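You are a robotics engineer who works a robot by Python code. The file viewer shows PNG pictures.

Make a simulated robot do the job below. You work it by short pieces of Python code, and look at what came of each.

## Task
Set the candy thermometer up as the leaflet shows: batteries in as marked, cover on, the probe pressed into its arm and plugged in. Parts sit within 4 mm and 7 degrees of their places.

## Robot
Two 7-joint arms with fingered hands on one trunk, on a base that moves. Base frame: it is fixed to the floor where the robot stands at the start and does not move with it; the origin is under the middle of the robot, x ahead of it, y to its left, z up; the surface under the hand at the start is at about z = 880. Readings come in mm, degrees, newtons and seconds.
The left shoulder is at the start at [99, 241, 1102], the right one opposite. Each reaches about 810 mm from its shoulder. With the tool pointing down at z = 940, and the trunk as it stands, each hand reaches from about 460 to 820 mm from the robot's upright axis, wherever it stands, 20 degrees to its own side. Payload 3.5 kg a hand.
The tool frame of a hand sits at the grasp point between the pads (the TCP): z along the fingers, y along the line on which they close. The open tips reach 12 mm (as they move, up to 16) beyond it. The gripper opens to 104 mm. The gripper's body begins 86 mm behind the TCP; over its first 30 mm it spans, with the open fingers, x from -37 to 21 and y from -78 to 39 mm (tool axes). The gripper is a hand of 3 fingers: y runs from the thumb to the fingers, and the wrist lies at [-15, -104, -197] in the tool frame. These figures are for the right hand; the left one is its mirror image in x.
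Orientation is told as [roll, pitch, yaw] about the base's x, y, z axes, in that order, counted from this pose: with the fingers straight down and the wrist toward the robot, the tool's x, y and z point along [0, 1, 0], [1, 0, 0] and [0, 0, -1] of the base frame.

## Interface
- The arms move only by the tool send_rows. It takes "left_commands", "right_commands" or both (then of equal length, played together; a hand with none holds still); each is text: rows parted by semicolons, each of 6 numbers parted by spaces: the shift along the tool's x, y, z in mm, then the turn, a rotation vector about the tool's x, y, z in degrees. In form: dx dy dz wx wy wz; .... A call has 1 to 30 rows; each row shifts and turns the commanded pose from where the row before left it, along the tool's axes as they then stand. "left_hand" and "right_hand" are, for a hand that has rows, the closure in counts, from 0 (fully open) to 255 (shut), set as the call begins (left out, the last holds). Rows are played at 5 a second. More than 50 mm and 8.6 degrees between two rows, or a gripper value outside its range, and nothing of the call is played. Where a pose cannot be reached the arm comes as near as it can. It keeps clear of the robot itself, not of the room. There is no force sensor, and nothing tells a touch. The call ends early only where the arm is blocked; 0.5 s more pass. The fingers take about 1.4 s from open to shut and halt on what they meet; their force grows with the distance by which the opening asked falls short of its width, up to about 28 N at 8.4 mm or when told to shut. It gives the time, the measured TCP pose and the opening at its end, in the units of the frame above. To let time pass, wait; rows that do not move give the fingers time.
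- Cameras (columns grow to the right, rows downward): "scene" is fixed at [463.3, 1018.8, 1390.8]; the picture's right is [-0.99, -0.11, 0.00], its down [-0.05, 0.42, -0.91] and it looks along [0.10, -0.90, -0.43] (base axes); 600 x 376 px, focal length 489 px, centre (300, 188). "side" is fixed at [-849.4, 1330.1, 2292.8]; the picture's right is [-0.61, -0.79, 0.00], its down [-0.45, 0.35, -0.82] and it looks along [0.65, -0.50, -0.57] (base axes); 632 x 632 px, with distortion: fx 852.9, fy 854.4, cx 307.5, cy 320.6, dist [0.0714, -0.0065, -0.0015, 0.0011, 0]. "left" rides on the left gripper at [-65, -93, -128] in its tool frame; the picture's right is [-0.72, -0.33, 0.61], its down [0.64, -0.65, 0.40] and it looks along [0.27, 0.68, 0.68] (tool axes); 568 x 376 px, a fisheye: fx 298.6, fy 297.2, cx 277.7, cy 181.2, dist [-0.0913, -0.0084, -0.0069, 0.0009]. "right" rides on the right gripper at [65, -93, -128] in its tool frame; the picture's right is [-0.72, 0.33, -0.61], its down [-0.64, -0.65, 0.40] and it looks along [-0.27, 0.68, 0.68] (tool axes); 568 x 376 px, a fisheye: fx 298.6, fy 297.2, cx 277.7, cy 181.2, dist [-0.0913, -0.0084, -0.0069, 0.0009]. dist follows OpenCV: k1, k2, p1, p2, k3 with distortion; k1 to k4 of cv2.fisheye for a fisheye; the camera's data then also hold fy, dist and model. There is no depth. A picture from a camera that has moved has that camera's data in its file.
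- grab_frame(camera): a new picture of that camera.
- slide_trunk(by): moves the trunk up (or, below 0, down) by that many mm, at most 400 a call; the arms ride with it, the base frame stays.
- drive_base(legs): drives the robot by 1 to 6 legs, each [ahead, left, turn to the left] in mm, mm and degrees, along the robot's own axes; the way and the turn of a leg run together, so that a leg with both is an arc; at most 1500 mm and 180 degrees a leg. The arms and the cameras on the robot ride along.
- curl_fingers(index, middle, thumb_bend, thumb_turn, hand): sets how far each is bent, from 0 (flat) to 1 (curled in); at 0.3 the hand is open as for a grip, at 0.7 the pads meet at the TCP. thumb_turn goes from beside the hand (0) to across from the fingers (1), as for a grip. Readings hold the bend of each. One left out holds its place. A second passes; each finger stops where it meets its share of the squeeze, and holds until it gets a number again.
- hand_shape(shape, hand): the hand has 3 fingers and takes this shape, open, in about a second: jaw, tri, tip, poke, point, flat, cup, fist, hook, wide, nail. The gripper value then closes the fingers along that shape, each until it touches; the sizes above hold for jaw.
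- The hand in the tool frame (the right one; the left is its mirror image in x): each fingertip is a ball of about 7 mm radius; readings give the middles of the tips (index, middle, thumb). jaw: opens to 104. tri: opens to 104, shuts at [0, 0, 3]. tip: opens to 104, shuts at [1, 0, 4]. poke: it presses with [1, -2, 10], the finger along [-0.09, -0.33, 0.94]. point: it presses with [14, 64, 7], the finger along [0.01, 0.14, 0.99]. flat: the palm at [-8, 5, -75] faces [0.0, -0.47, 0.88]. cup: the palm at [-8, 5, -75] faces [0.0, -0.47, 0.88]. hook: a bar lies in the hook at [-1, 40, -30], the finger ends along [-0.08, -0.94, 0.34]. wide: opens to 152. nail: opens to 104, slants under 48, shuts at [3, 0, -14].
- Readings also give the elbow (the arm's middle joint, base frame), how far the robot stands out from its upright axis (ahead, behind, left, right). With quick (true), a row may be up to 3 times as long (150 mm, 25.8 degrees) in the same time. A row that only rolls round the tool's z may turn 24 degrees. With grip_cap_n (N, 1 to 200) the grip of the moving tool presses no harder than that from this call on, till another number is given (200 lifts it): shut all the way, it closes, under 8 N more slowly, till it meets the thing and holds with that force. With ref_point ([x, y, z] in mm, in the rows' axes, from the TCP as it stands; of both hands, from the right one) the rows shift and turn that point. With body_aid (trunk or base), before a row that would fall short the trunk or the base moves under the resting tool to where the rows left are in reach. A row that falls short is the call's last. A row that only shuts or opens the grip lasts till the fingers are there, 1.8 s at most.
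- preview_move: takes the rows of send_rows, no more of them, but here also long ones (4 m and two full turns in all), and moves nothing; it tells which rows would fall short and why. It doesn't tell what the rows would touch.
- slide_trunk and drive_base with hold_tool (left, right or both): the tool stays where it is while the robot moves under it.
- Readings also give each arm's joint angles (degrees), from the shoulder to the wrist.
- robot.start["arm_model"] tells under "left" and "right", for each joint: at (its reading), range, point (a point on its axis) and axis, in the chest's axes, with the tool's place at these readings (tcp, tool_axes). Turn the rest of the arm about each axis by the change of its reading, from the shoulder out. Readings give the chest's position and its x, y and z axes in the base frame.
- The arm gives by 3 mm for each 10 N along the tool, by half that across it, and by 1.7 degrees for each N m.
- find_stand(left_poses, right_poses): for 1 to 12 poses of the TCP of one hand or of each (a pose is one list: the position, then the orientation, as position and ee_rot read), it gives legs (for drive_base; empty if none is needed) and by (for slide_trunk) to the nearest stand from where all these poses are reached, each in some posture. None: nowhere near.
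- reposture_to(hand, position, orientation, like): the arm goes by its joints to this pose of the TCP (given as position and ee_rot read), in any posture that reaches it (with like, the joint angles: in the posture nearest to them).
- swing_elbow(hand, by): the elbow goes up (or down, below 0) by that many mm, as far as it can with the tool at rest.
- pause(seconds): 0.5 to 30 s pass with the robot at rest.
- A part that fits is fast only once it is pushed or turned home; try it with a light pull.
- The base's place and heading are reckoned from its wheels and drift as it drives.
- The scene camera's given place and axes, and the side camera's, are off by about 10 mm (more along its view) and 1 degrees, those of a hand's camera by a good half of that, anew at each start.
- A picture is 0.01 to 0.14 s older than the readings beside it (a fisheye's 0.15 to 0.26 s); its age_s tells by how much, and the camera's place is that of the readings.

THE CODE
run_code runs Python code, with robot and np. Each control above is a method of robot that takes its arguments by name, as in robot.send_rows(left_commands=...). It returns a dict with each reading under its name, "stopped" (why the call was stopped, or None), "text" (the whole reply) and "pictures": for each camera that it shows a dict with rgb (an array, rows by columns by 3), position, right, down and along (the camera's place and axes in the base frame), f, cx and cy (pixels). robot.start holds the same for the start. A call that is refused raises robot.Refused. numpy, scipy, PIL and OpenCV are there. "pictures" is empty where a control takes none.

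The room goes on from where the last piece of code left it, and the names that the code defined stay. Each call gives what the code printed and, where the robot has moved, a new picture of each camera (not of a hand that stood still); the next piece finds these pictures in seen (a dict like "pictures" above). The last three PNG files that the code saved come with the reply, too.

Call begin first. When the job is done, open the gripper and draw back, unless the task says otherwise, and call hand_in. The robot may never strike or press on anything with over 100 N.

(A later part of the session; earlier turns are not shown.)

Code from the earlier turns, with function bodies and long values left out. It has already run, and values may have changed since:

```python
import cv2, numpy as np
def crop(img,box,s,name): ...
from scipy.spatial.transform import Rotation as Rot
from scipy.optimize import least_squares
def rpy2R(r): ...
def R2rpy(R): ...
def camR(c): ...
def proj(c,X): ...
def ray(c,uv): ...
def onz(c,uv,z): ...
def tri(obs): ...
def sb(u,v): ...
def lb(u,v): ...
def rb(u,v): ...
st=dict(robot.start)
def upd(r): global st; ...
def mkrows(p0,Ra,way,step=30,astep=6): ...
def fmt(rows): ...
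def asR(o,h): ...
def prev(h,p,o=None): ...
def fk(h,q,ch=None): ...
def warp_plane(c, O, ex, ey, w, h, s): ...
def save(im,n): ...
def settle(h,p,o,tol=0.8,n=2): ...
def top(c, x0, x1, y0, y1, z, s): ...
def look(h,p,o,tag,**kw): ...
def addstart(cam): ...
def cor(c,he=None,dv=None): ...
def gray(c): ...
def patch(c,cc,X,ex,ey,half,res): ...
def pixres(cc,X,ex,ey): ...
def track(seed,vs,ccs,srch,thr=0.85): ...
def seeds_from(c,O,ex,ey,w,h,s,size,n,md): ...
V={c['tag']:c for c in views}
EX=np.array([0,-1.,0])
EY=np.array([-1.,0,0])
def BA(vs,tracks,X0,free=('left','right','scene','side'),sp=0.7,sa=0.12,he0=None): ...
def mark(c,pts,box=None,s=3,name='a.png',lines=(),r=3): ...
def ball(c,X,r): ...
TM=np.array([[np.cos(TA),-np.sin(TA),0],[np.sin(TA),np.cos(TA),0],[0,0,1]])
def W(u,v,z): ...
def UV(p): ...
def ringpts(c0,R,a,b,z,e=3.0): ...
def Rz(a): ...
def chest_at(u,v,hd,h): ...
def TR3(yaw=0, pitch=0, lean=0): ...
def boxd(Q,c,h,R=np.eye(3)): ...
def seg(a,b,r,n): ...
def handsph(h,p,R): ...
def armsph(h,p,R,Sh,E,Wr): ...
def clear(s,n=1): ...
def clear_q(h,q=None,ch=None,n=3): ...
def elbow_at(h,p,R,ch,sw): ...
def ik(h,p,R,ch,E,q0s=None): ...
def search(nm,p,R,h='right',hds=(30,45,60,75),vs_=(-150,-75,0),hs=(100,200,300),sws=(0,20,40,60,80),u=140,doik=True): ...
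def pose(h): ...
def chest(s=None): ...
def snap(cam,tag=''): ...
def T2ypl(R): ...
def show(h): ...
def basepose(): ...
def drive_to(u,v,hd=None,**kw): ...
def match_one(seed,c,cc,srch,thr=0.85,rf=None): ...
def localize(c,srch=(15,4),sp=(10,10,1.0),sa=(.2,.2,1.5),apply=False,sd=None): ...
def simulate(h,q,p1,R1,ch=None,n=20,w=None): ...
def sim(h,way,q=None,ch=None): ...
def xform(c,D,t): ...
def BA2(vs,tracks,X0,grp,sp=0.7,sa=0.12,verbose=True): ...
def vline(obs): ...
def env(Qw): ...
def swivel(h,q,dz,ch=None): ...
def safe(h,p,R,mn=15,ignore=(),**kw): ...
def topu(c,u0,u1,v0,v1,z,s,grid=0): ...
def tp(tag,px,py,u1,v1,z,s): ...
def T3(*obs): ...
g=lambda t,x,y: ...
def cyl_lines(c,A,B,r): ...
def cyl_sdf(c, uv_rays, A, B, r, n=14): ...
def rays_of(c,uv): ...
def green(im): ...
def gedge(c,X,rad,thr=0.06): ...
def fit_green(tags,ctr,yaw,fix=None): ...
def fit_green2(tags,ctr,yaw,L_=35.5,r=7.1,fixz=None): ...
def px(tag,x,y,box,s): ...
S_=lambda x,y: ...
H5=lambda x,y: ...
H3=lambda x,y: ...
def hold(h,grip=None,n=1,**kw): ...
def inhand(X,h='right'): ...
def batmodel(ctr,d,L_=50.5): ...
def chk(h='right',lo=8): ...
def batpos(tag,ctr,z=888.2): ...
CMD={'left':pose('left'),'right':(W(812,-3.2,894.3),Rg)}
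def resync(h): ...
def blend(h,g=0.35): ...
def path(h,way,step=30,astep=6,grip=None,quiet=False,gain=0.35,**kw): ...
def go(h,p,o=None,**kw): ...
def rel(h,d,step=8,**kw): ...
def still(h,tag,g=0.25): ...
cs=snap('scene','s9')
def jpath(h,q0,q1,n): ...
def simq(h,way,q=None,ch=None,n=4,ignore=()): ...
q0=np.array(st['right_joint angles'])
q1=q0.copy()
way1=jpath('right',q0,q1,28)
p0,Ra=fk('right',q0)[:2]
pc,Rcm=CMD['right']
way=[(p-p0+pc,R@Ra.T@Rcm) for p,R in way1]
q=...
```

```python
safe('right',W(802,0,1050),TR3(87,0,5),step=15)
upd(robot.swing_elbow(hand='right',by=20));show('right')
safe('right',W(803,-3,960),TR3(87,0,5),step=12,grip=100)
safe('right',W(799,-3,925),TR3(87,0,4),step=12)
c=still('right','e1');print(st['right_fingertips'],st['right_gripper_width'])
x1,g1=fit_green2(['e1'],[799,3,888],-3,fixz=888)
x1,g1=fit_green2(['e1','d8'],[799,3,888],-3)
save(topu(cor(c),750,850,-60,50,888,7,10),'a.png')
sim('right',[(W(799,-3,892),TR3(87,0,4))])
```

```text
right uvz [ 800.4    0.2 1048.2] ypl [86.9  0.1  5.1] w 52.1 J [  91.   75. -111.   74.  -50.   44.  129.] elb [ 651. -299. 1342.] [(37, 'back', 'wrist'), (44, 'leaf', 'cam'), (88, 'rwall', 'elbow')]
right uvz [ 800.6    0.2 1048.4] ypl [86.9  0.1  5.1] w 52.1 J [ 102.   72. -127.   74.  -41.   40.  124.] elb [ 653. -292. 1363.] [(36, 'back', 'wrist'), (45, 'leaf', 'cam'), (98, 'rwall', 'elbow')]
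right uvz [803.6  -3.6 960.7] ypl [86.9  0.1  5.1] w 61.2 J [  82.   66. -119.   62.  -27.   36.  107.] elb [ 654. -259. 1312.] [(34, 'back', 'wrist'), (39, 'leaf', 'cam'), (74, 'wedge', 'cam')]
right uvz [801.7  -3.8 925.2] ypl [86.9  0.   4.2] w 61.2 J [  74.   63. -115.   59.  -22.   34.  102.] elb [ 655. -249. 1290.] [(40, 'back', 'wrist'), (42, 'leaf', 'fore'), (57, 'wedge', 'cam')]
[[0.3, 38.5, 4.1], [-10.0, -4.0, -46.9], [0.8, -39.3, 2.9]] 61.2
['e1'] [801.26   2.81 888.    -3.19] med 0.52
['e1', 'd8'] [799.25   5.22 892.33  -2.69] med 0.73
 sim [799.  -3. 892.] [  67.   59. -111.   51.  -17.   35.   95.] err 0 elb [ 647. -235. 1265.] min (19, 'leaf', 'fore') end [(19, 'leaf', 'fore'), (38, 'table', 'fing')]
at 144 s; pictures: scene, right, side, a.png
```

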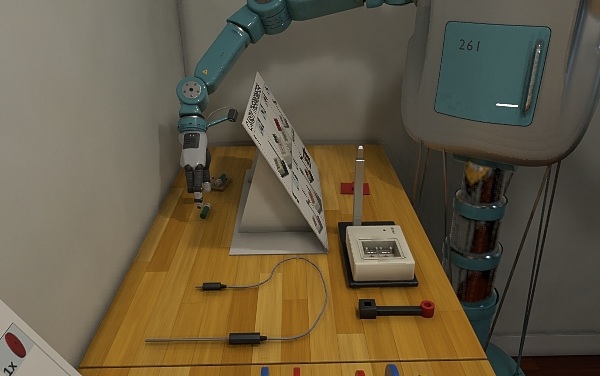

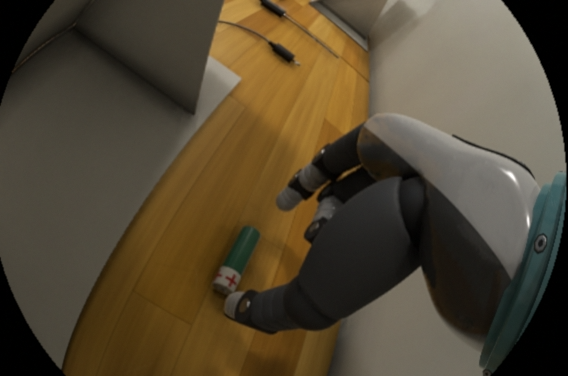

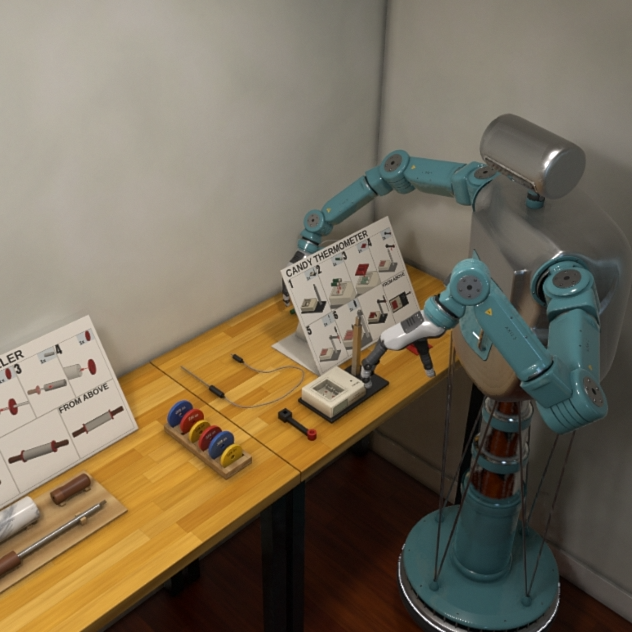

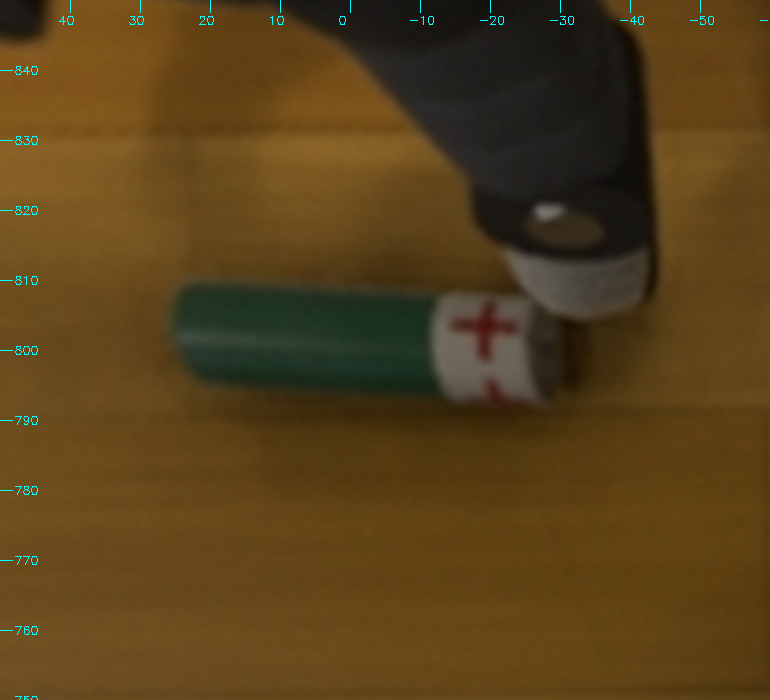

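```python
print(UV(CMD['right'][0]))
p=CMD['right'][0].copy();p[2]=893.3
safe('right',p+TM@[0,-0.3,0],TR3(86.8,0,4),mn=12,ignore=('table',),step=6)
c=still('right','e2');print(st['right_fingertips'],st['right_gripper_width']);show('right')
x1,g1=fit_green2(['e2'],[799,3,888],-3,fixz=888)
p,R=pose('right');tips=[p+R@np.array(t) for t in st['right_fingertips']];print(UV(tips))
cs=cor(snap('scene','s10'));cc=cor(c)
save(np.hstack([mark(cc,[],(205,180,325,320),5,None,[ball(cc,t,6.5) for t in tips]),mark(cs,[],(188,192,223,227),20,None)]),'a.png')
```

```text
[800.3  -3.5 925.1]
right uvz [800.3  -2.4 892.5] ypl [86.9  0.2  4.1] w 61.2 J [  67.   59. -111.   51.  -17.   35.   96.] elb [ 651. -232. 1264.] [(19, 'leaf', 'fore'), (38, 'table', 'fing'), (41, 'back', 'wrist')]
[[0.3, 38.5, 4.1], [-10.0, -4.0, -46.9], [0.8, -39.3, 2.9]] 61.2
right uvz [800.4  -2.3 892.6] ypl [86.9  0.1  4.1] w 61.2 J [  67.   59. -111.   51.  -17.   35.   96.] elb [ 651. -232. 1264.] [(20, 'leaf', 'fore'), (38, 'table', 'fing'), (41, 'back', 'wrist')]
['e2'] [801.48   3.2  888.    -2.9 ] med 0.51
[[801.8  36.2 888.5]
 [813.5  -6.9 938.7]
 [797.3 -41.5 889.8]]
at 146 s; pictures: scene, right, side, a.png
```

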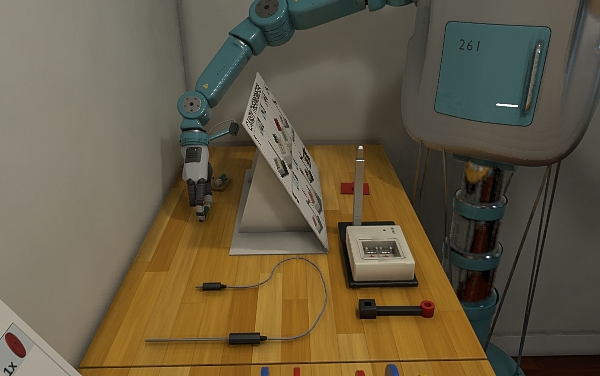

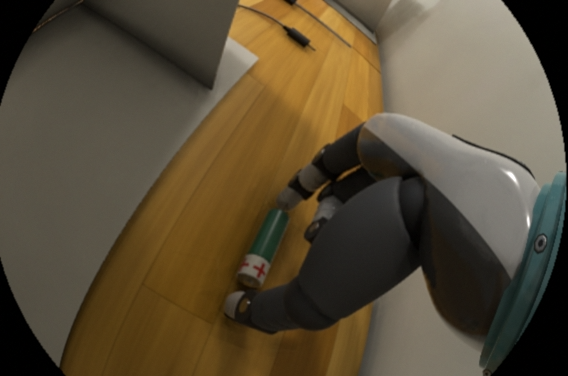

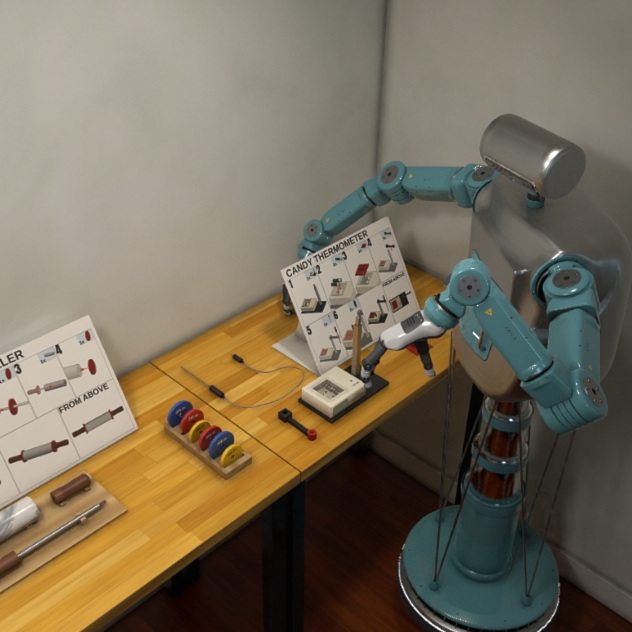

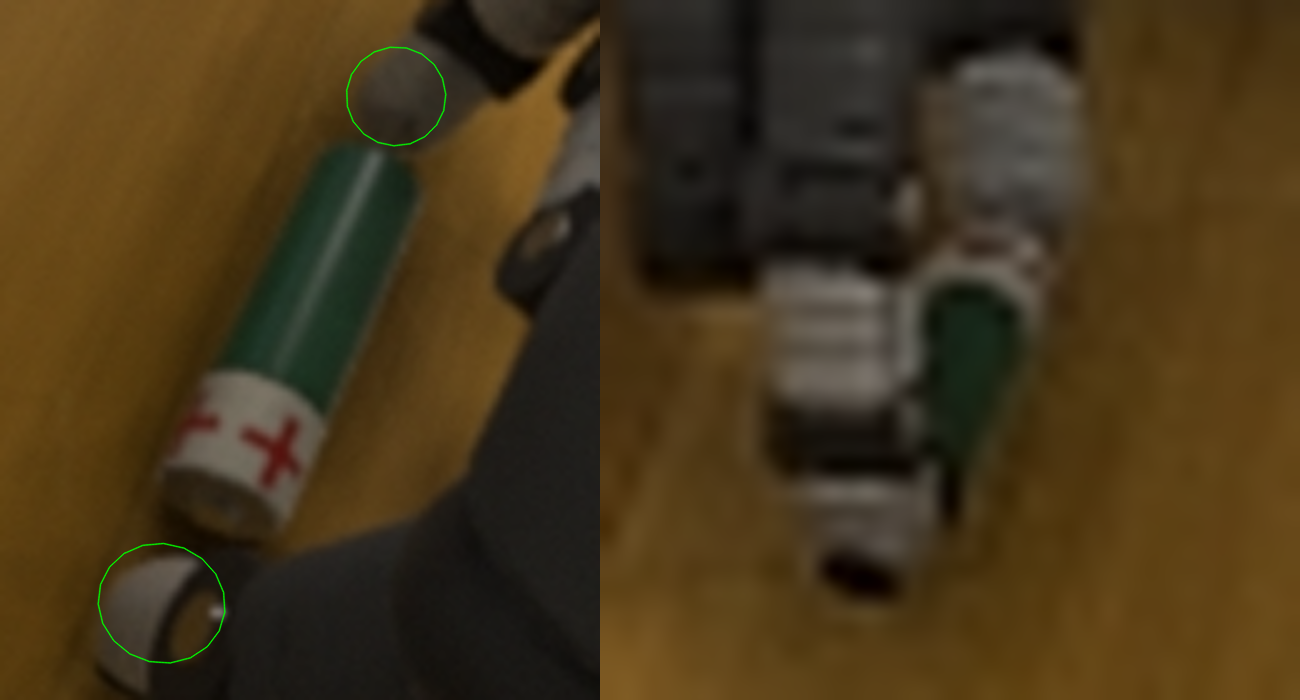

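```python
hold('right',255,grip_cap_n=12);hold('right',n=2)
still('right','e3')
rel('right',[0,0,10],step=4);print(st['right_fingertips'])
still('right','e4')
p,R=CMD['right']
path('right',[(p+TM@np.array(d,float),R) for d in([6,0,0],[-3,0,4],[0,8,0],[0,-8,4],[0,0,0])],step=20);print(st['right_fingertips'])
still('right','e5')
save(np.hstack([mark(cor(V[t]),[],(210,180,320,320),4,None) for t in('e3','e4','e5')]),'a.png')
```

```text
right w 45.3 [[1.2, 29.2, 4.1], [-9.0, -4.9, -52.9], [-0.1, -30.8, 2.6]]
right w 45.3 [[1.2, 29.2, 4.1], [-8.6, -3.2, -58.2], [-0.1, -30.8, 2.6]]
right uvz [800.1  -4.6 903.4] ypl [86.9  0.1  4.1] w 45.3 J [  69.   61. -112.   54.  -19.   34.   98.] elb [ 651. -242. 1277.] [(27, 'leaf', 'fore'), (41, 'back', 'wrist'), (48, 'wedge', 'cam')]
[[1.2, 29.2, 4.1], [-8.6, -3.2, -58.2], [-0.1, -30.8, 2.6]]
right uvz [800.1  -3.  902.7] ypl [86.9  0.   4.1] w 45.3 J [  69.   60. -112.   54.  -19.   34.   98.] elb [ 651. -238. 1273.] [(26, 'leaf', 'fore'), (42, 'back', 'wrist'), (48, 'table', 'fing')]
[[1.2, 29.2, 4.1], [-8.6, -3.2, -58.2], [-0.1, -30.8, 2.6]]
at 153 s; pictures: scene, right, side, a.png
```

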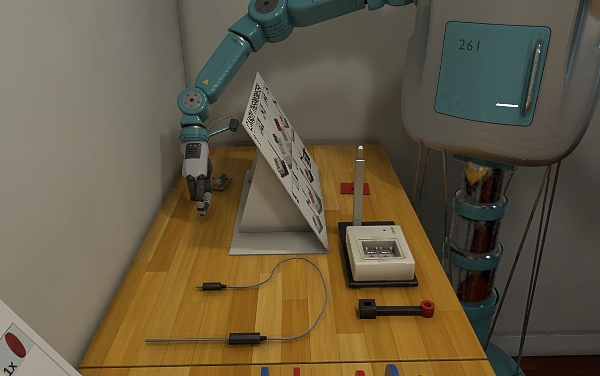

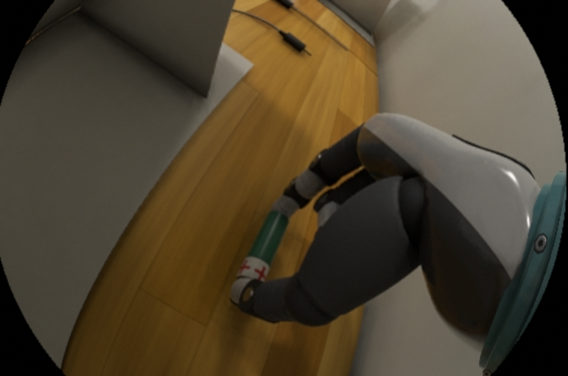

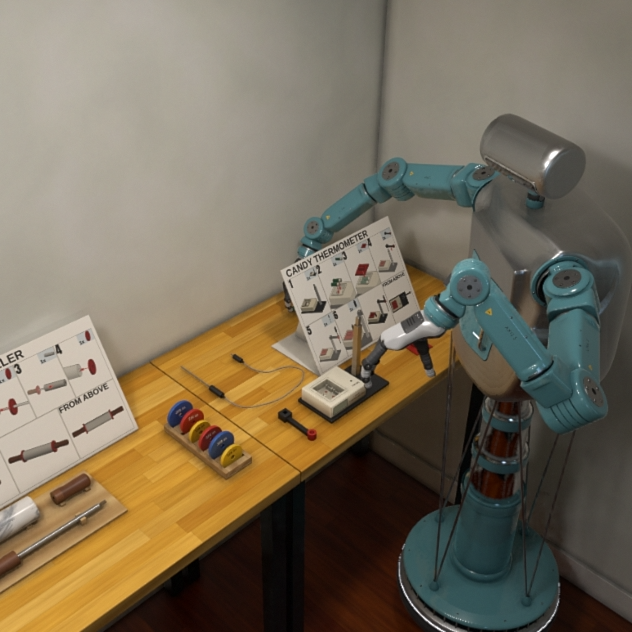

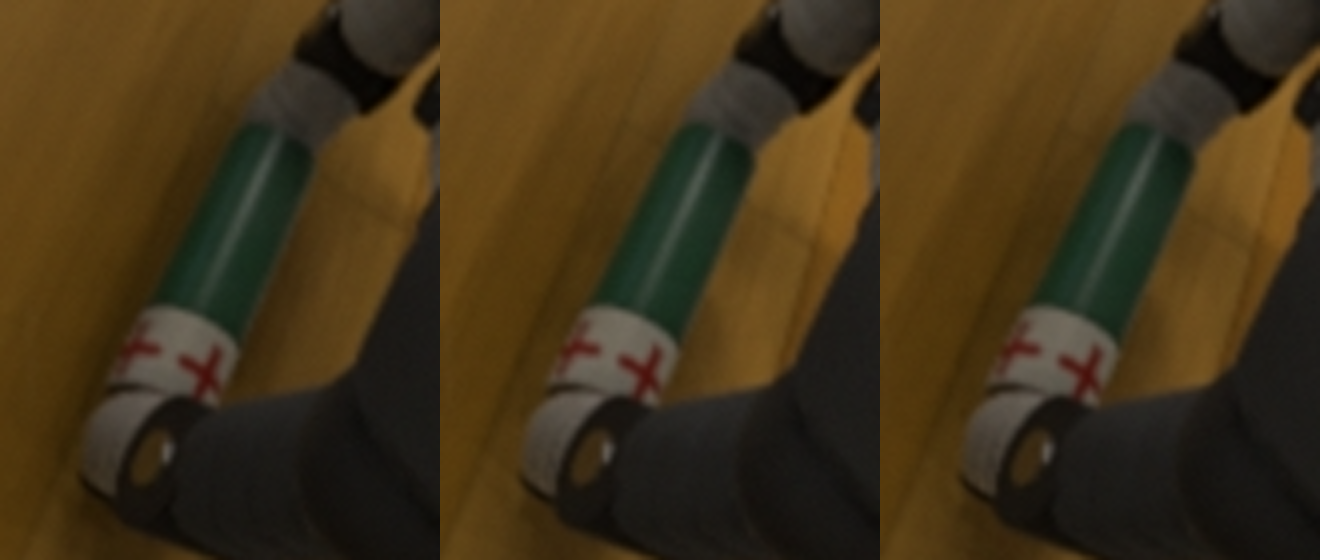

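```python
def carry(p,R,h='right',lo=40,**kw):
    kw.setdefault('step',15);kw.setdefault('astep',4);safe(h,p,R,**kw);chk(h,lo)
carry(W(803,-3,960),TR3(87,0,5))
carry(W(802,0,1050),TR3(87,0,5))
carry(W(790,10,1200),TR3(95,0,3))
carry(W(720,30,1250),TR3(110,0))
def roll7(h,target,dry=False,n=None):
    q0=np.array(st[h+'_joint angles']);q1=q0.copy();q1[6]=target
    way=jpath(h,q0,q1,n or int(abs(target-q0[6])/6)+1);q,cl,er=simq(h,way)
    if dry or cl[0]<30 or er>3: return q
    p0,Ra=fk(h,q0)[:2];pc,Rcm=CMD[h]
    path(h,[(p-p0+pc,R@Ra.T@Rcm) for p,R in way],step=30,astep=8.4);return q
q=roll7('right',-80,dry=True)
sim('right',[(W(620,120,1250),TR3(10,10)),(W(480,230,1180),TR3(45,0)),(W(445,240,1080),TR3(90,0,-10)),(W(458,229,985),TR3(90,0,-15)),(W(458,229,942),TR3(90,0,-15))],q)
```

```text
right uvz [802.4  -2.9 960.2] ypl [86.8  0.1  4.8] w 44.5 J [  81.   66. -118.   63.  -28.   36.  108.] elb [ 657. -264. 1310.] [(36, 'back', 'wrist'), (37, 'leaf', 'cam'), (71, 'wedge', 'cam')]
right uvz [ 800.1    1.2 1051.4] ypl [86.9  0.2  4.8] w 44.4 J [ 101.   74. -124.   75.  -45.   42.  127.] elb [ 653. -297. 1354.] [(38, 'back', 'wrist'), (44, 'leaf', 'cam'), (92, 'rwall', 'elbow')]
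right uvz [ 788.3    9.1 1198.9] ypl [94.9 -0.2  3.2] w 44.4 J [ 119.   76. -116.   78.  -57.   65.  137.] elb [ 648. -309. 1386.] [(40, 'back', 'wrist'), (78, 'rwall', 'elbow'), (126, 'leaf', 'fing')]
right uvz [ 720.3   28.6 1250.1] ypl [110.    0.1   0.1] w 44.4 J [ 127.   75. -115.   90.  -56.   71.  136.] elb [ 645. -310. 1400.] [(78, 'rwall', 'elbow'), (95, 'back', 'wrist'), (130, 'leaf', 'fing')]
 simq [ 115.   76. -100.   90.  -60.   74.  -78.] err 0 (31, 'back', 'cam') [ 704.8   84.6 1292.9] [ 2.3 60.2 45.8] elb [ 646. -309. 1386.]
 sim [ 620.  120. 1250.] [ 123.   47. -109.  107.  -95.   94.  -78.] err 0 elb [ 635. -175. 1460.] min (85, 'rwall', 'elbow') end [(123, 'leaf', 'fing'), (150, 'wedge', 'fing')]
 sim [ 480.  230. 1180.] [ 113.   25. -109.  111. -113.   78.  -79.] err 0 elb [ 593.  -61. 1445.] min (118, 'leaf', 'fing') end [(162, 'post', 'fing'), (175, 'wedge', 'fing')]
 sim [ 445.  240. 1080.] [ 105.   23. -119.  111. -131.   53. -110.] err 0 elb [ 597.  -48. 1400.] min (95, 'post', 'fing') end [(95, 'post', 'fing'), (175, 'body', 'fing')]
 sim [458. 229. 985.] [  92.   21. -125.  106. -149.   55. -103.] err 0 elb [ 591.  -34. 1336.] min (42, 'post', 'flange') end [(42, 'post', 'flange'), (79, 'body', 'fing')]
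 sim [458. 229. 942.] [  86.   19. -126.  100. -154.   53. -101.] err 0 elb [ 583.  -30. 1304.] min (22, 'post', 'flange') end [(22, 'post', 'flange'), (36, 'body', 'fing')]
at 160 s; pictures: scene, right, side
```

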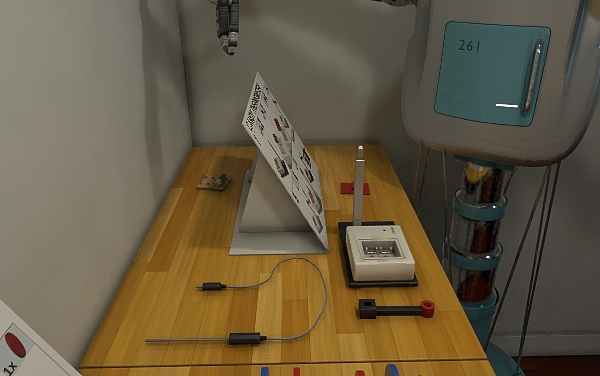

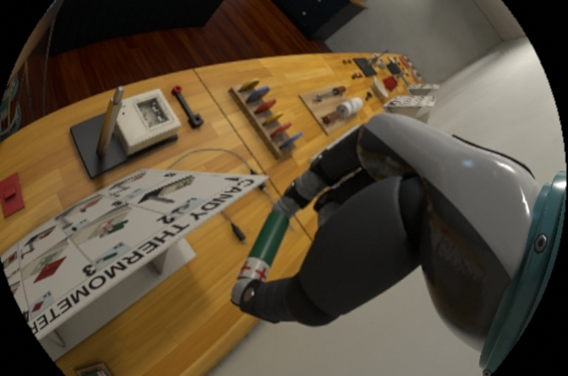

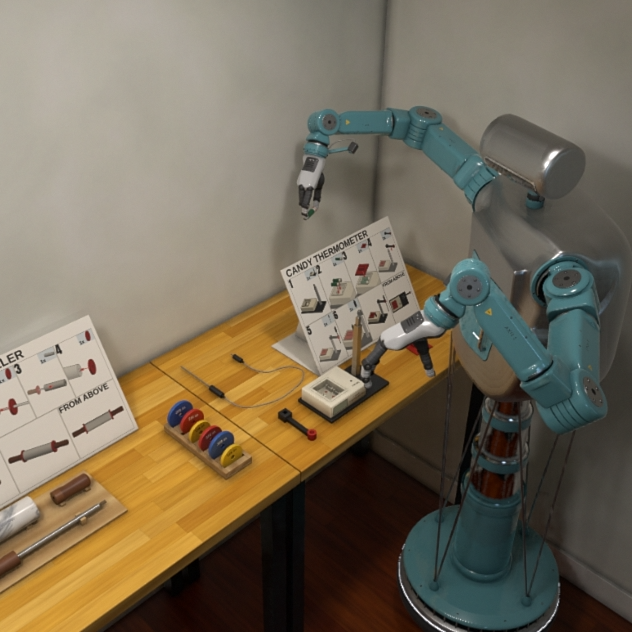

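```python
carry(W(690,30,1260),TR3(120,10))
q=roll7('right',-80);chk('right',40)
carry(W(620,120,1250),TR3(10,10))
carry(W(480,230,1180),TR3(45,0))
carry(W(440,240,1080),TR3(90,0,-10))
sim('right',[(W(434,229,985),TR3(90,0,-10)),(W(434,229,942),TR3(90,0,-10))])
c=still('right','i1');print(st['right_fingertips'])
localize(c,srch=(6,3),sp=(2,2,2),sa=(.3,.3,.3))
save(topu(cor(c),385,505,150,290,911,7,10),'a.png')
```

```text
right uvz [ 689.8   30.3 1260.8] ypl [120.    9.8  -0.1] w 44.4 J [ 129.   68. -115.   92.  -58.   79.  136.] elb [ 646. -281. 1422.] [(105, 'rwall', 'elbow'), (128, 'back', 'wrist'), (132, 'leaf', 'fing')]
 simq [115.  70. -97.  91. -64.  84. -77.] err 0 (65, 'back', 'cam') [ 661.7   88.2 1292.9] [-2.1 56.  29.1] elb [ 651. -280. 1399.]
right uvz [ 662.2   87.9 1294.9] ypl [-1.5 55.7 29.7] w 44.1 J [ 119.   70. -101.   92.  -63.   83.  -78.] elb [ 650. -280. 1400.] [(108, 'rwall', 'elbow'), (124, 'leaf', 'fing'), (126, 'back', 'wrist')]
right uvz [ 619.3  119.9 1249.3] ypl [10.2  9.8 -0.2] w 44.1 J [ 122.   47. -107.  107.  -96.   95.  -78.] elb [ 635. -174. 1456.] [(122, 'leaf', 'fing'), (150, 'wedge', 'fing'), (186, 'rwall', 'upper')]
right uvz [ 479.2  228.5 1179.5] ypl [44.8 -0.2 -0.2] w 44.2 J [ 112.   25. -108.  112. -114.   80.  -80.] elb [ 597.  -60. 1438.] [(160, 'post', 'fing'), (174, 'wedge', 'fing'), (185, 'rwall', 'upper')]
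right uvz [ 439.1  240.1 1079.9] ypl [90.1  0.  -9.8] w 44.5 J [ 103.   24. -117.  112. -131.   55. -111.] elb [ 602.  -49. 1392.] [(97, 'post', 'fing'), (176, 'body', 'fing'), (185, 'rwall', 'upper')]
 sim [434. 229. 985.] [  90.   21. -121.  107. -148.   54. -103.] err 0 elb [ 594.  -36. 1325.] min (48, 'post', 'flange') end [(48, 'post', 'flange'), (80, 'body', 'fing')]
 sim [434. 229. 942.] [  84.   20. -122.  101. -153.   51. -101.] err 0 elb [ 586.  -33. 1294.] min (28, 'post', 'flange') end [(28, 'post', 'flange'), (37, 'body', 'fing')]
[[-0.2, 30.0, 5.0], [-8.6, -3.2, -58.2], [0.1, -31.1, 3.2]]
loc n 14 med 0.15 duvz [-1.    0.44  1.87] rot [-0.21  0.1  -0.36]
at 180 s; pictures: scene, right, side, a.png
```

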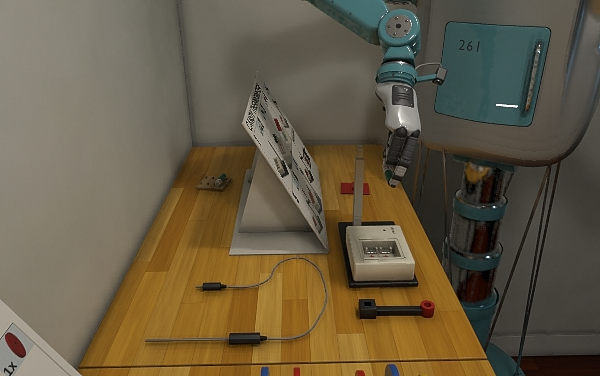

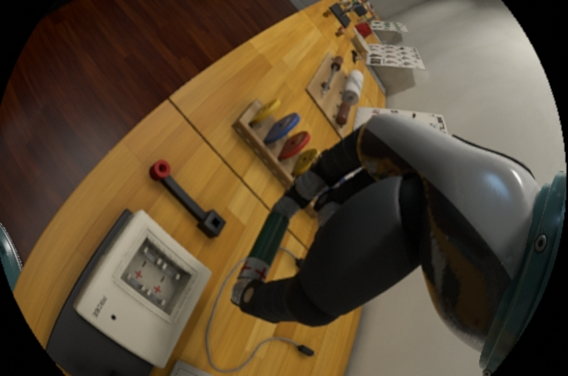

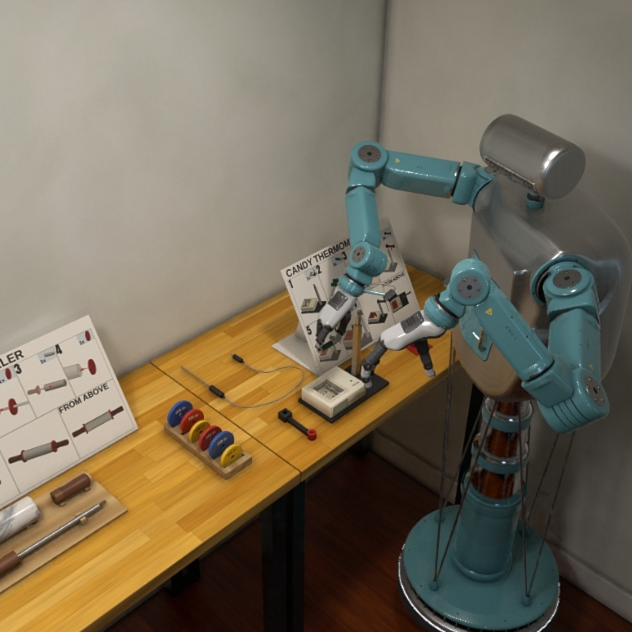

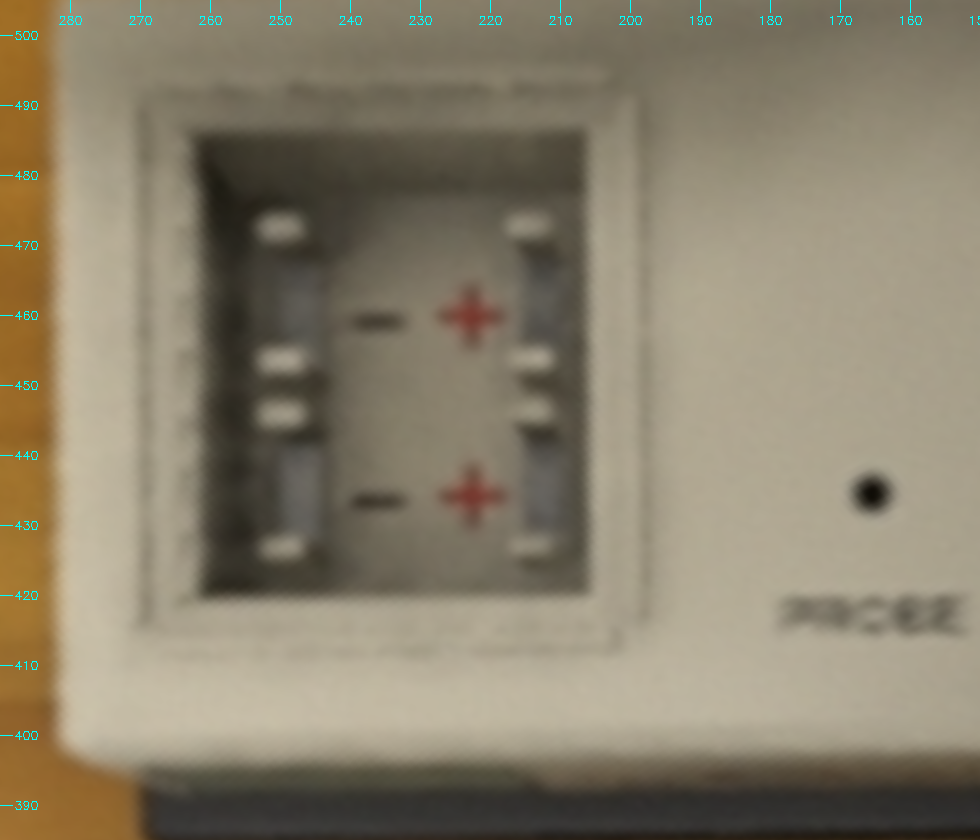

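```python
ims=[topu(cor(V[t]),400,490,185,270,930.8,5,10) for t in('body2','body3','body4','body5','r3','i1')]
save(np.vstack([np.hstack(ims[:3]),np.hstack(ims[3:])]),'a.png')
sd=[[W(u,v,919),TM@EX,TM@EY,4] for u in(424.3,443,449.5,468) for v in(212,246)]
use=[V[t] for t in('body1','body2','body3','body4','body5','body6','r2','r3','r4','r5','i1')];cu=[cor(c) for c in use]
for s in sd:
    ob=track(s,use,cu,3,0.75)
    if len(ob)>2:X,e=tri([(cu[i],uv) for i,uv in ob]);print(UV(X),len(ob),np.round(np.median(e),2))
```

```text
[442.8 246.  921.6] 3 0.18
[449.5 245.9 920.6] 3 0.27
at 180 s; pictures: a.png
```

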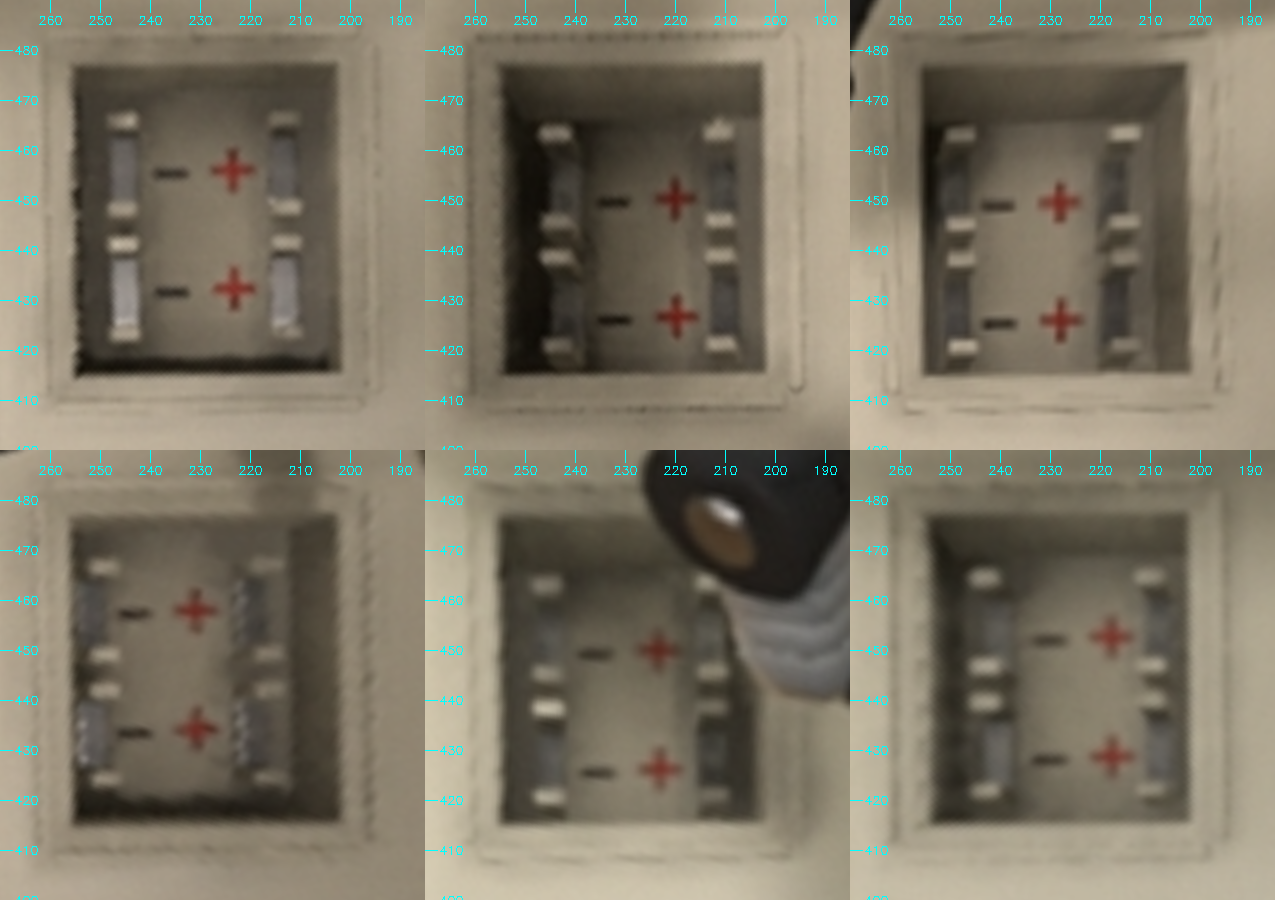

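```python
resync('left');show('left')
sim('left',[(W(250,400,1120),TR3(15,-10)),(W(380,350,980),TR3(-5,-20))])
safe('left',W(250,400,1120),TR3(15,-10),step=25,grip=150)
safe('left',W(380,350,980),TR3(-5,-20),step=20)
carry(W(433.5,229,985),TR3(90,0,-10))
cr=still('right','i2');cl=snap('left','i2L')
localize(cr,srch=(5,3),sp=(1.5,1.5,1.5),sa=(.2,.2,.2));localize(cl,srch=(8,3),sp=(3,3,3),sa=(.4,.4,.4))
```

```text
left uvz [  52.9  463.7 1330.4] ypl [55.4  0.   0.3] w 103.6 J [  70.   70.  -26.  110.   76. -102.   28.] elb [-199.  300. 1334.] [(458, 'rwall', 'upper'), (530, 'post', 'upper'), (540, 'table', 'fing')]
 sim [ 250.  400. 1120.] [ 43.  52. -38. 113.  65. -62.   3.] err 0 elb [-143.  299. 1217.] min (277, 'table', 'fing') end [(277, 'table', 'fing'), (283, 'body', 'fing')]
 sim [380. 350. 980.] [ 39.  29. -49.  83.  77. -41. -39.] err 0 elb [ -40.  269. 1144.] min (111, 'table', 'fing') end [(111, 'table', 'fing'), (113, 'body', 'fing')]
left uvz [ 250.4  400.  1120.6] ypl [ 14.7 -10.    0.2] w 43.3 J [ 43.  52. -37. 113.  65. -62.   3.] elb [-143.  297. 1218.] [(277, 'table', 'fing'), (283, 'body', 'fing'), (349, 'wedge', 'fing')]
left uvz [380.7 350.7 979.4] ypl [ -5.  -20.   -0.1] w 43.3 J [ 39.  28. -48.  83.  76. -42. -39.] elb [ -40.  268. 1143.] [(112, 'table', 'fing'), (114, 'body', 'fing'), (235, 'post', 'fing')]
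right uvz [433.4 229.  984.3] ypl [90.   0.  -9.8] w 44.0 J [  90.   21. -122.  107. -148.   53. -102.] elb [ 593.  -36. 1329.] [(47, 'post', 'flange'), (81, 'body', 'fing'), (131, 'table', 'fing')]
loc n 9 med 0.25 duvz [-1.83  0.12 -0.47] rot [ 0.08 -0.06 -0.13]
loc n 10 med 0.06 duvz [-1.02  0.35 -0.56] rot [-0.09 -0.15 -0.08]
at 187 s; pictures: scene, right, left, side
```

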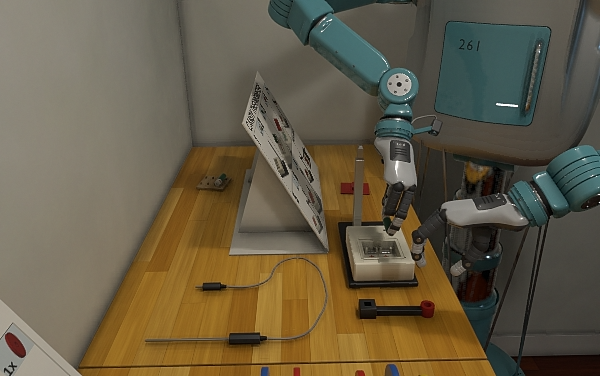

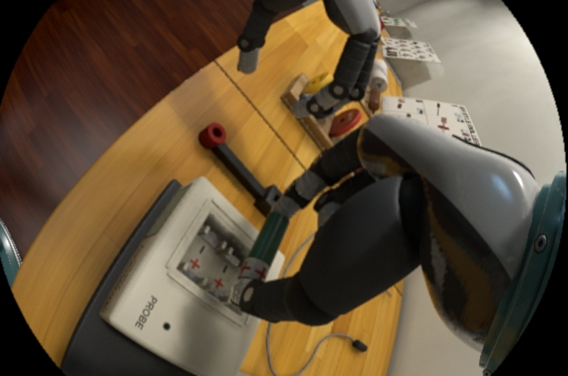

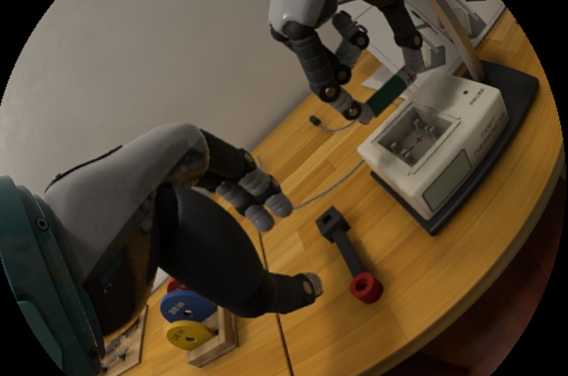

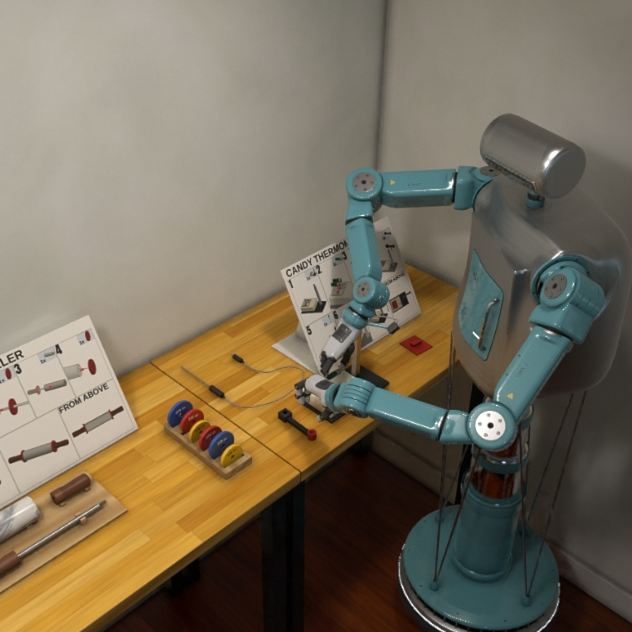

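```python
def gedge2(c,X,thr=0.06):
    q=proj(c,X)[0];gi=green(cv2.GaussianBlur(c['rgb'],(0,0),0.6));gi=cv2.resize(gi,None,fx=4,fy=4,interpolation=cv2.INTER_CUBIC)
    m=cv2.morphologyEx((gi>thr).astype(np.uint8),cv2.MORPH_CLOSE,np.ones((13,13),np.uint8))
    cs_,_=cv2.findContours(m,cv2.RETR_EXTERNAL,cv2.CHAIN_APPROX_NONE)
    cs_=[(x[:,0]+0.5)/4-0.5 for x in cs_ if len(x)>100];x=min(cs_,key=lambda x:np.linalg.norm(x.mean(0)-q));return x[::4]
def tool_of(c):
    dv=c.get('dv');dv=np.zeros(6) if dv is None else dv
    return c['tp']+dv[:3],Rot.from_rotvec(dv[3:],degrees=True).as_matrix()@c['tR']
def box_lines(u0,u1,v0,v1,z): return [[W(u0,v0,z),W(u1,v0,z),W(u1,v1,z),W(u0,v1,z),W(u0,v0,z)]]
BAY=box_lines(415.3,477.2,202.3,255.2,930.8)
def around(c,X,half): 
    q=proj(c,X)[0];x0=int(np.clip(q[0]-half,0,c['rgb'].shape[1]-2*half));y0=int(np.clip(q[1]-half,0,c['rgb'].shape[0]-2*half));return (x0,y0,x0+2*half,y0+2*half)
p,R=tool_of(cr);A=p+R@[0,-25,5];B=p+R@[0,24.5,5];print(UV(A),UV(B))
ims=[mark(cor(c),[],around(cor(c),(A+B)/2,55),6,None,cyl_lines(cor(c),A,B,7.1)+BAY) for c in(cr,cl)]
save(np.hstack(ims),'a.png')
ims=[mark(cor(c),[],around(cor(c),(A+B)/2,55),6,None) for c in(cr,cl)]
save((255*(np.hstack(ims)/255.)**0.7).astype(np.uint8),'b.png')
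print([around(cor(c),(A+B)/2,55) for c in(cr,cl)])
```

```text
[432.6 204.4 979.4] [432.7 253.9 979.4]
[(205, 187, 315, 297), (337, 37, 447, 147)]
at 187 s; pictures: a.png, b.png
```

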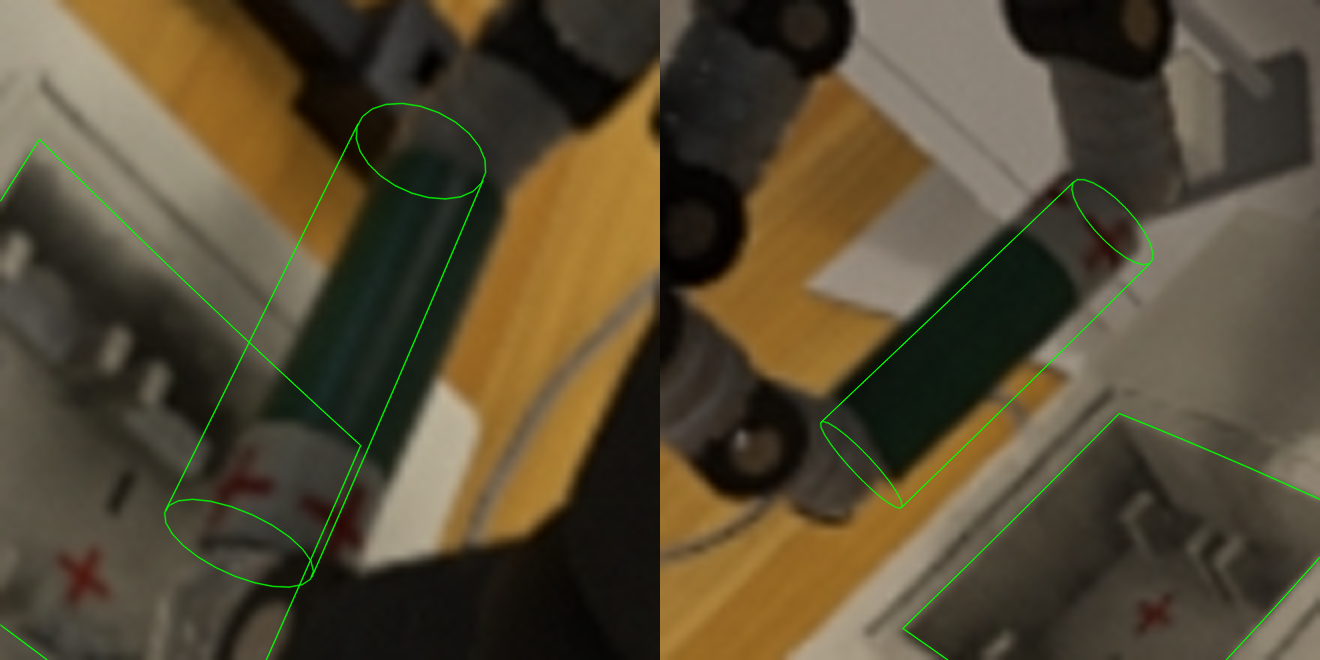

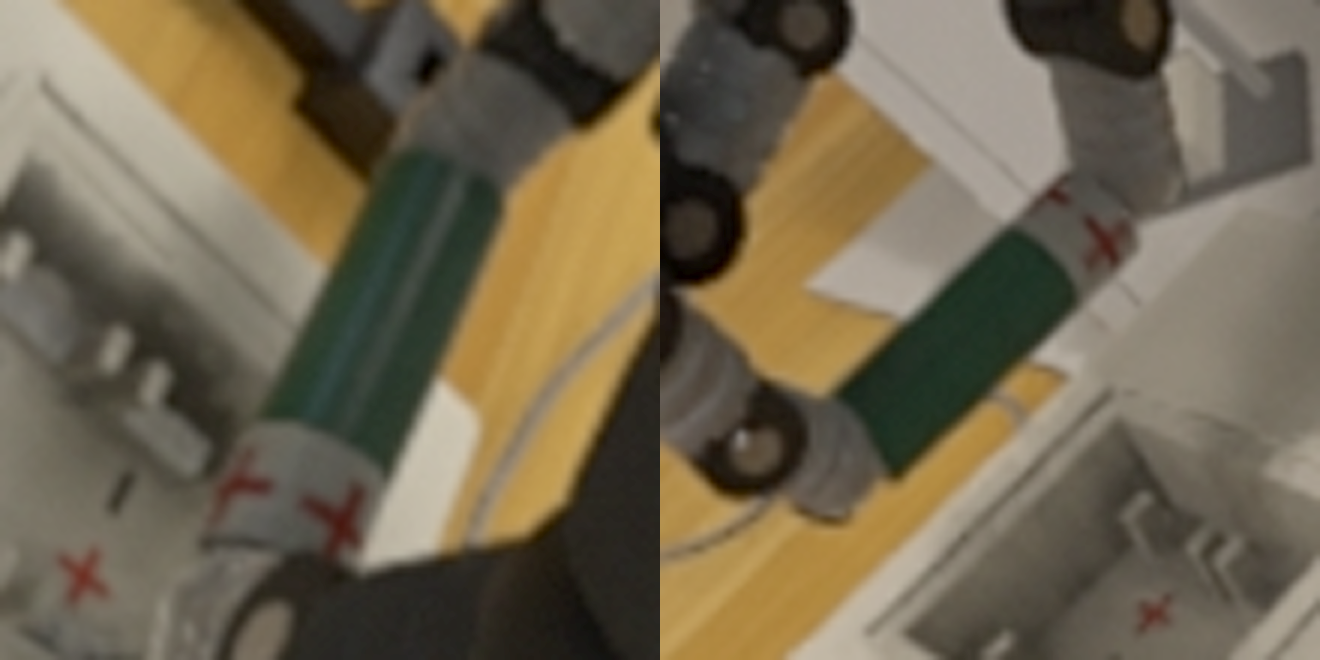

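```python
def rawpx(pts,box,s,xo=0): return [np.array([box[0]+(x-xo+0.5)/s-0.5,box[1]+(y+0.5)/s-0.5]) for x,y in pts]
def ray_axis(c,uv,C,d):
    r=ray(c,uv);w=c['position']-C;n=np.cross(r,d);return abs(w@n)/np.linalg.norm(n)
def ray_s(c,uv,C,d,rad):
    r=ray(c,uv);w=c['position']-C;rp=r-d*(r@d);wp=w-d*(w@d);a=rp@rp;b=rp@wp;disc=b*b-a*(wp@wp-rad*rad)
    t=(-b-np.sqrt(max(disc,0)))/a;return (w+t*r)@d
ccr,ccl=cor(cr),cor(cl);bR=(205,187);bL=(337,37)
sides=[(ccr,q) for q in rawpx([(385,165),(330,283),(268,405),(215,505),(503,205),(450,340),(388,475),(365,535)],bR,6)]+[(ccl,q) for q in rawpx([(838,398),(930,310),(1015,228),(1060,185),(897,477),(990,385),(1078,298),(1135,240)],bL,6,660)]
def fit_axis(sides,C0,d0,r0,fixr=False):
    d0=np.array(d0,float);a=np.cross(d0,[0.3,0.2,1]);a/=np.linalg.norm(a);b=np.cross(d0,a)
    def geo(x): d=d0+a*x[2]+b*x[3];return C0+a*x[0]+b*x[1],d/np.linalg.norm(d),(r0 if fixr else x[4])
    s=least_squares(lambda x:[ray_axis(c,q,*geo(x)[:2])-geo(x)[2] for c,q in sides],[0,0,0,0,r0]);print('res',np.round(s.fun,1));return geo(s.x)
C,d,rad=fit_axis(sides,W(435,229,980),TM@[0,1,0],7);print(UV(C),np.round(UV(d),3).tolist(),rad)
for nm,c,pts,bx,xo in(('gw',ccr,[(290,419),(320,427),(360,450)],bR,0),('minus',ccr,[(420,150),(470,172)],bR,0),('minusL',ccl,[(850,414),(870,440),(885,462)],bL,660),('gwL',ccl,[(1035,238),(1055,255),(1070,280)],bL,660),('plusL',ccl,[(1085,186),(1110,205),(1128,225)],bL,660)):
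    print(nm,np.round([ray_s(c,q,C,d,rad) for q in rawpx(pts,bx,6,xo)],1))
print((C-p)@R,np.round(d@R,3).tolist())
```

```text
res [ 0.3  0.1  0.2  0.5  0.1  0.5  0.2  0.4 -0.2 -0.3 -0.3 -0.4 -0.2 -0.3 -0.3 -0.4]
[437.1 229.  979.3] [0.028, 0.999, -0.019] 6.275999383489766
gw [-12.1 -12.3 -12.4]
minus [23.7 22.8]
minusL [21.3 22.  22.3]
gwL [-13.8 -13.9 -13.3]
plusL [-24.7 -25.1 -25.5]
[-4.4 -0.4  5.8] [-0.023, 0.999, 0.025]
at 187 s; pictures: none, as the robot has not moved
```

```python
print(UV(CMD['right'][0]))
carry(W(431.3,229.6,948),TR3(90.7,0,-10),step=6,ignore=('body',))
cr=still('right','i3');cl=snap('left','i3L');cs=snap('scene','i3S')
localize(cr,srch=(4,3),sp=(1.5,1.5,1.5),sa=(.2,.2,.2));cl['dv']=V['i2L']['dv'];localize(cl,srch=(4,3),sp=(3,3,3),sa=(.4,.4,.4))
p,R=tool_of(cr);A=p+R@[-3,-25.2,5];B=p+R@[-3,22.8,5];print(UV(A),UV(B))
ims=[mark(cor(c),[],around(cor(c),(A+B)/2-[0,0,8],55),6,None,cyl_lines(cor(c),A,B,7)+BAY) for c in(cr,cl)]
save((255*(np.hstack(ims)/255.)**0.75).astype(np.uint8),'a.png')
mark(cor(cs),[],(350,210,420,275),10,'b.png',cyl_lines(cor(cs),A,B,7)+BAY)
```

```text
[433.5 229.1 984.8]
right uvz [432.8 229.  948.9] ypl [ 90.5   0.1 -10.2] w 44.0 J [  85.   19. -123.  102. -153.   51. -101.] elb [ 583.  -29. 1304.] [(32, 'post', 'flange'), (45, 'body', 'fing'), (95, 'table', 'fing')]
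loc n 6 med 0.44 duvz [-1.02  0.63 -0.45] rot [ 0.1   0.04 -0.27]
loc n 10 med 0.09 duvz [-1.    0.2  -0.61] rot [-0.08 -0.15 -0.07]
[435.8 203.9 944.1] [435.6 251.9 944.1]
at 190 s; pictures: scene, right, side, a.png, b.png
```

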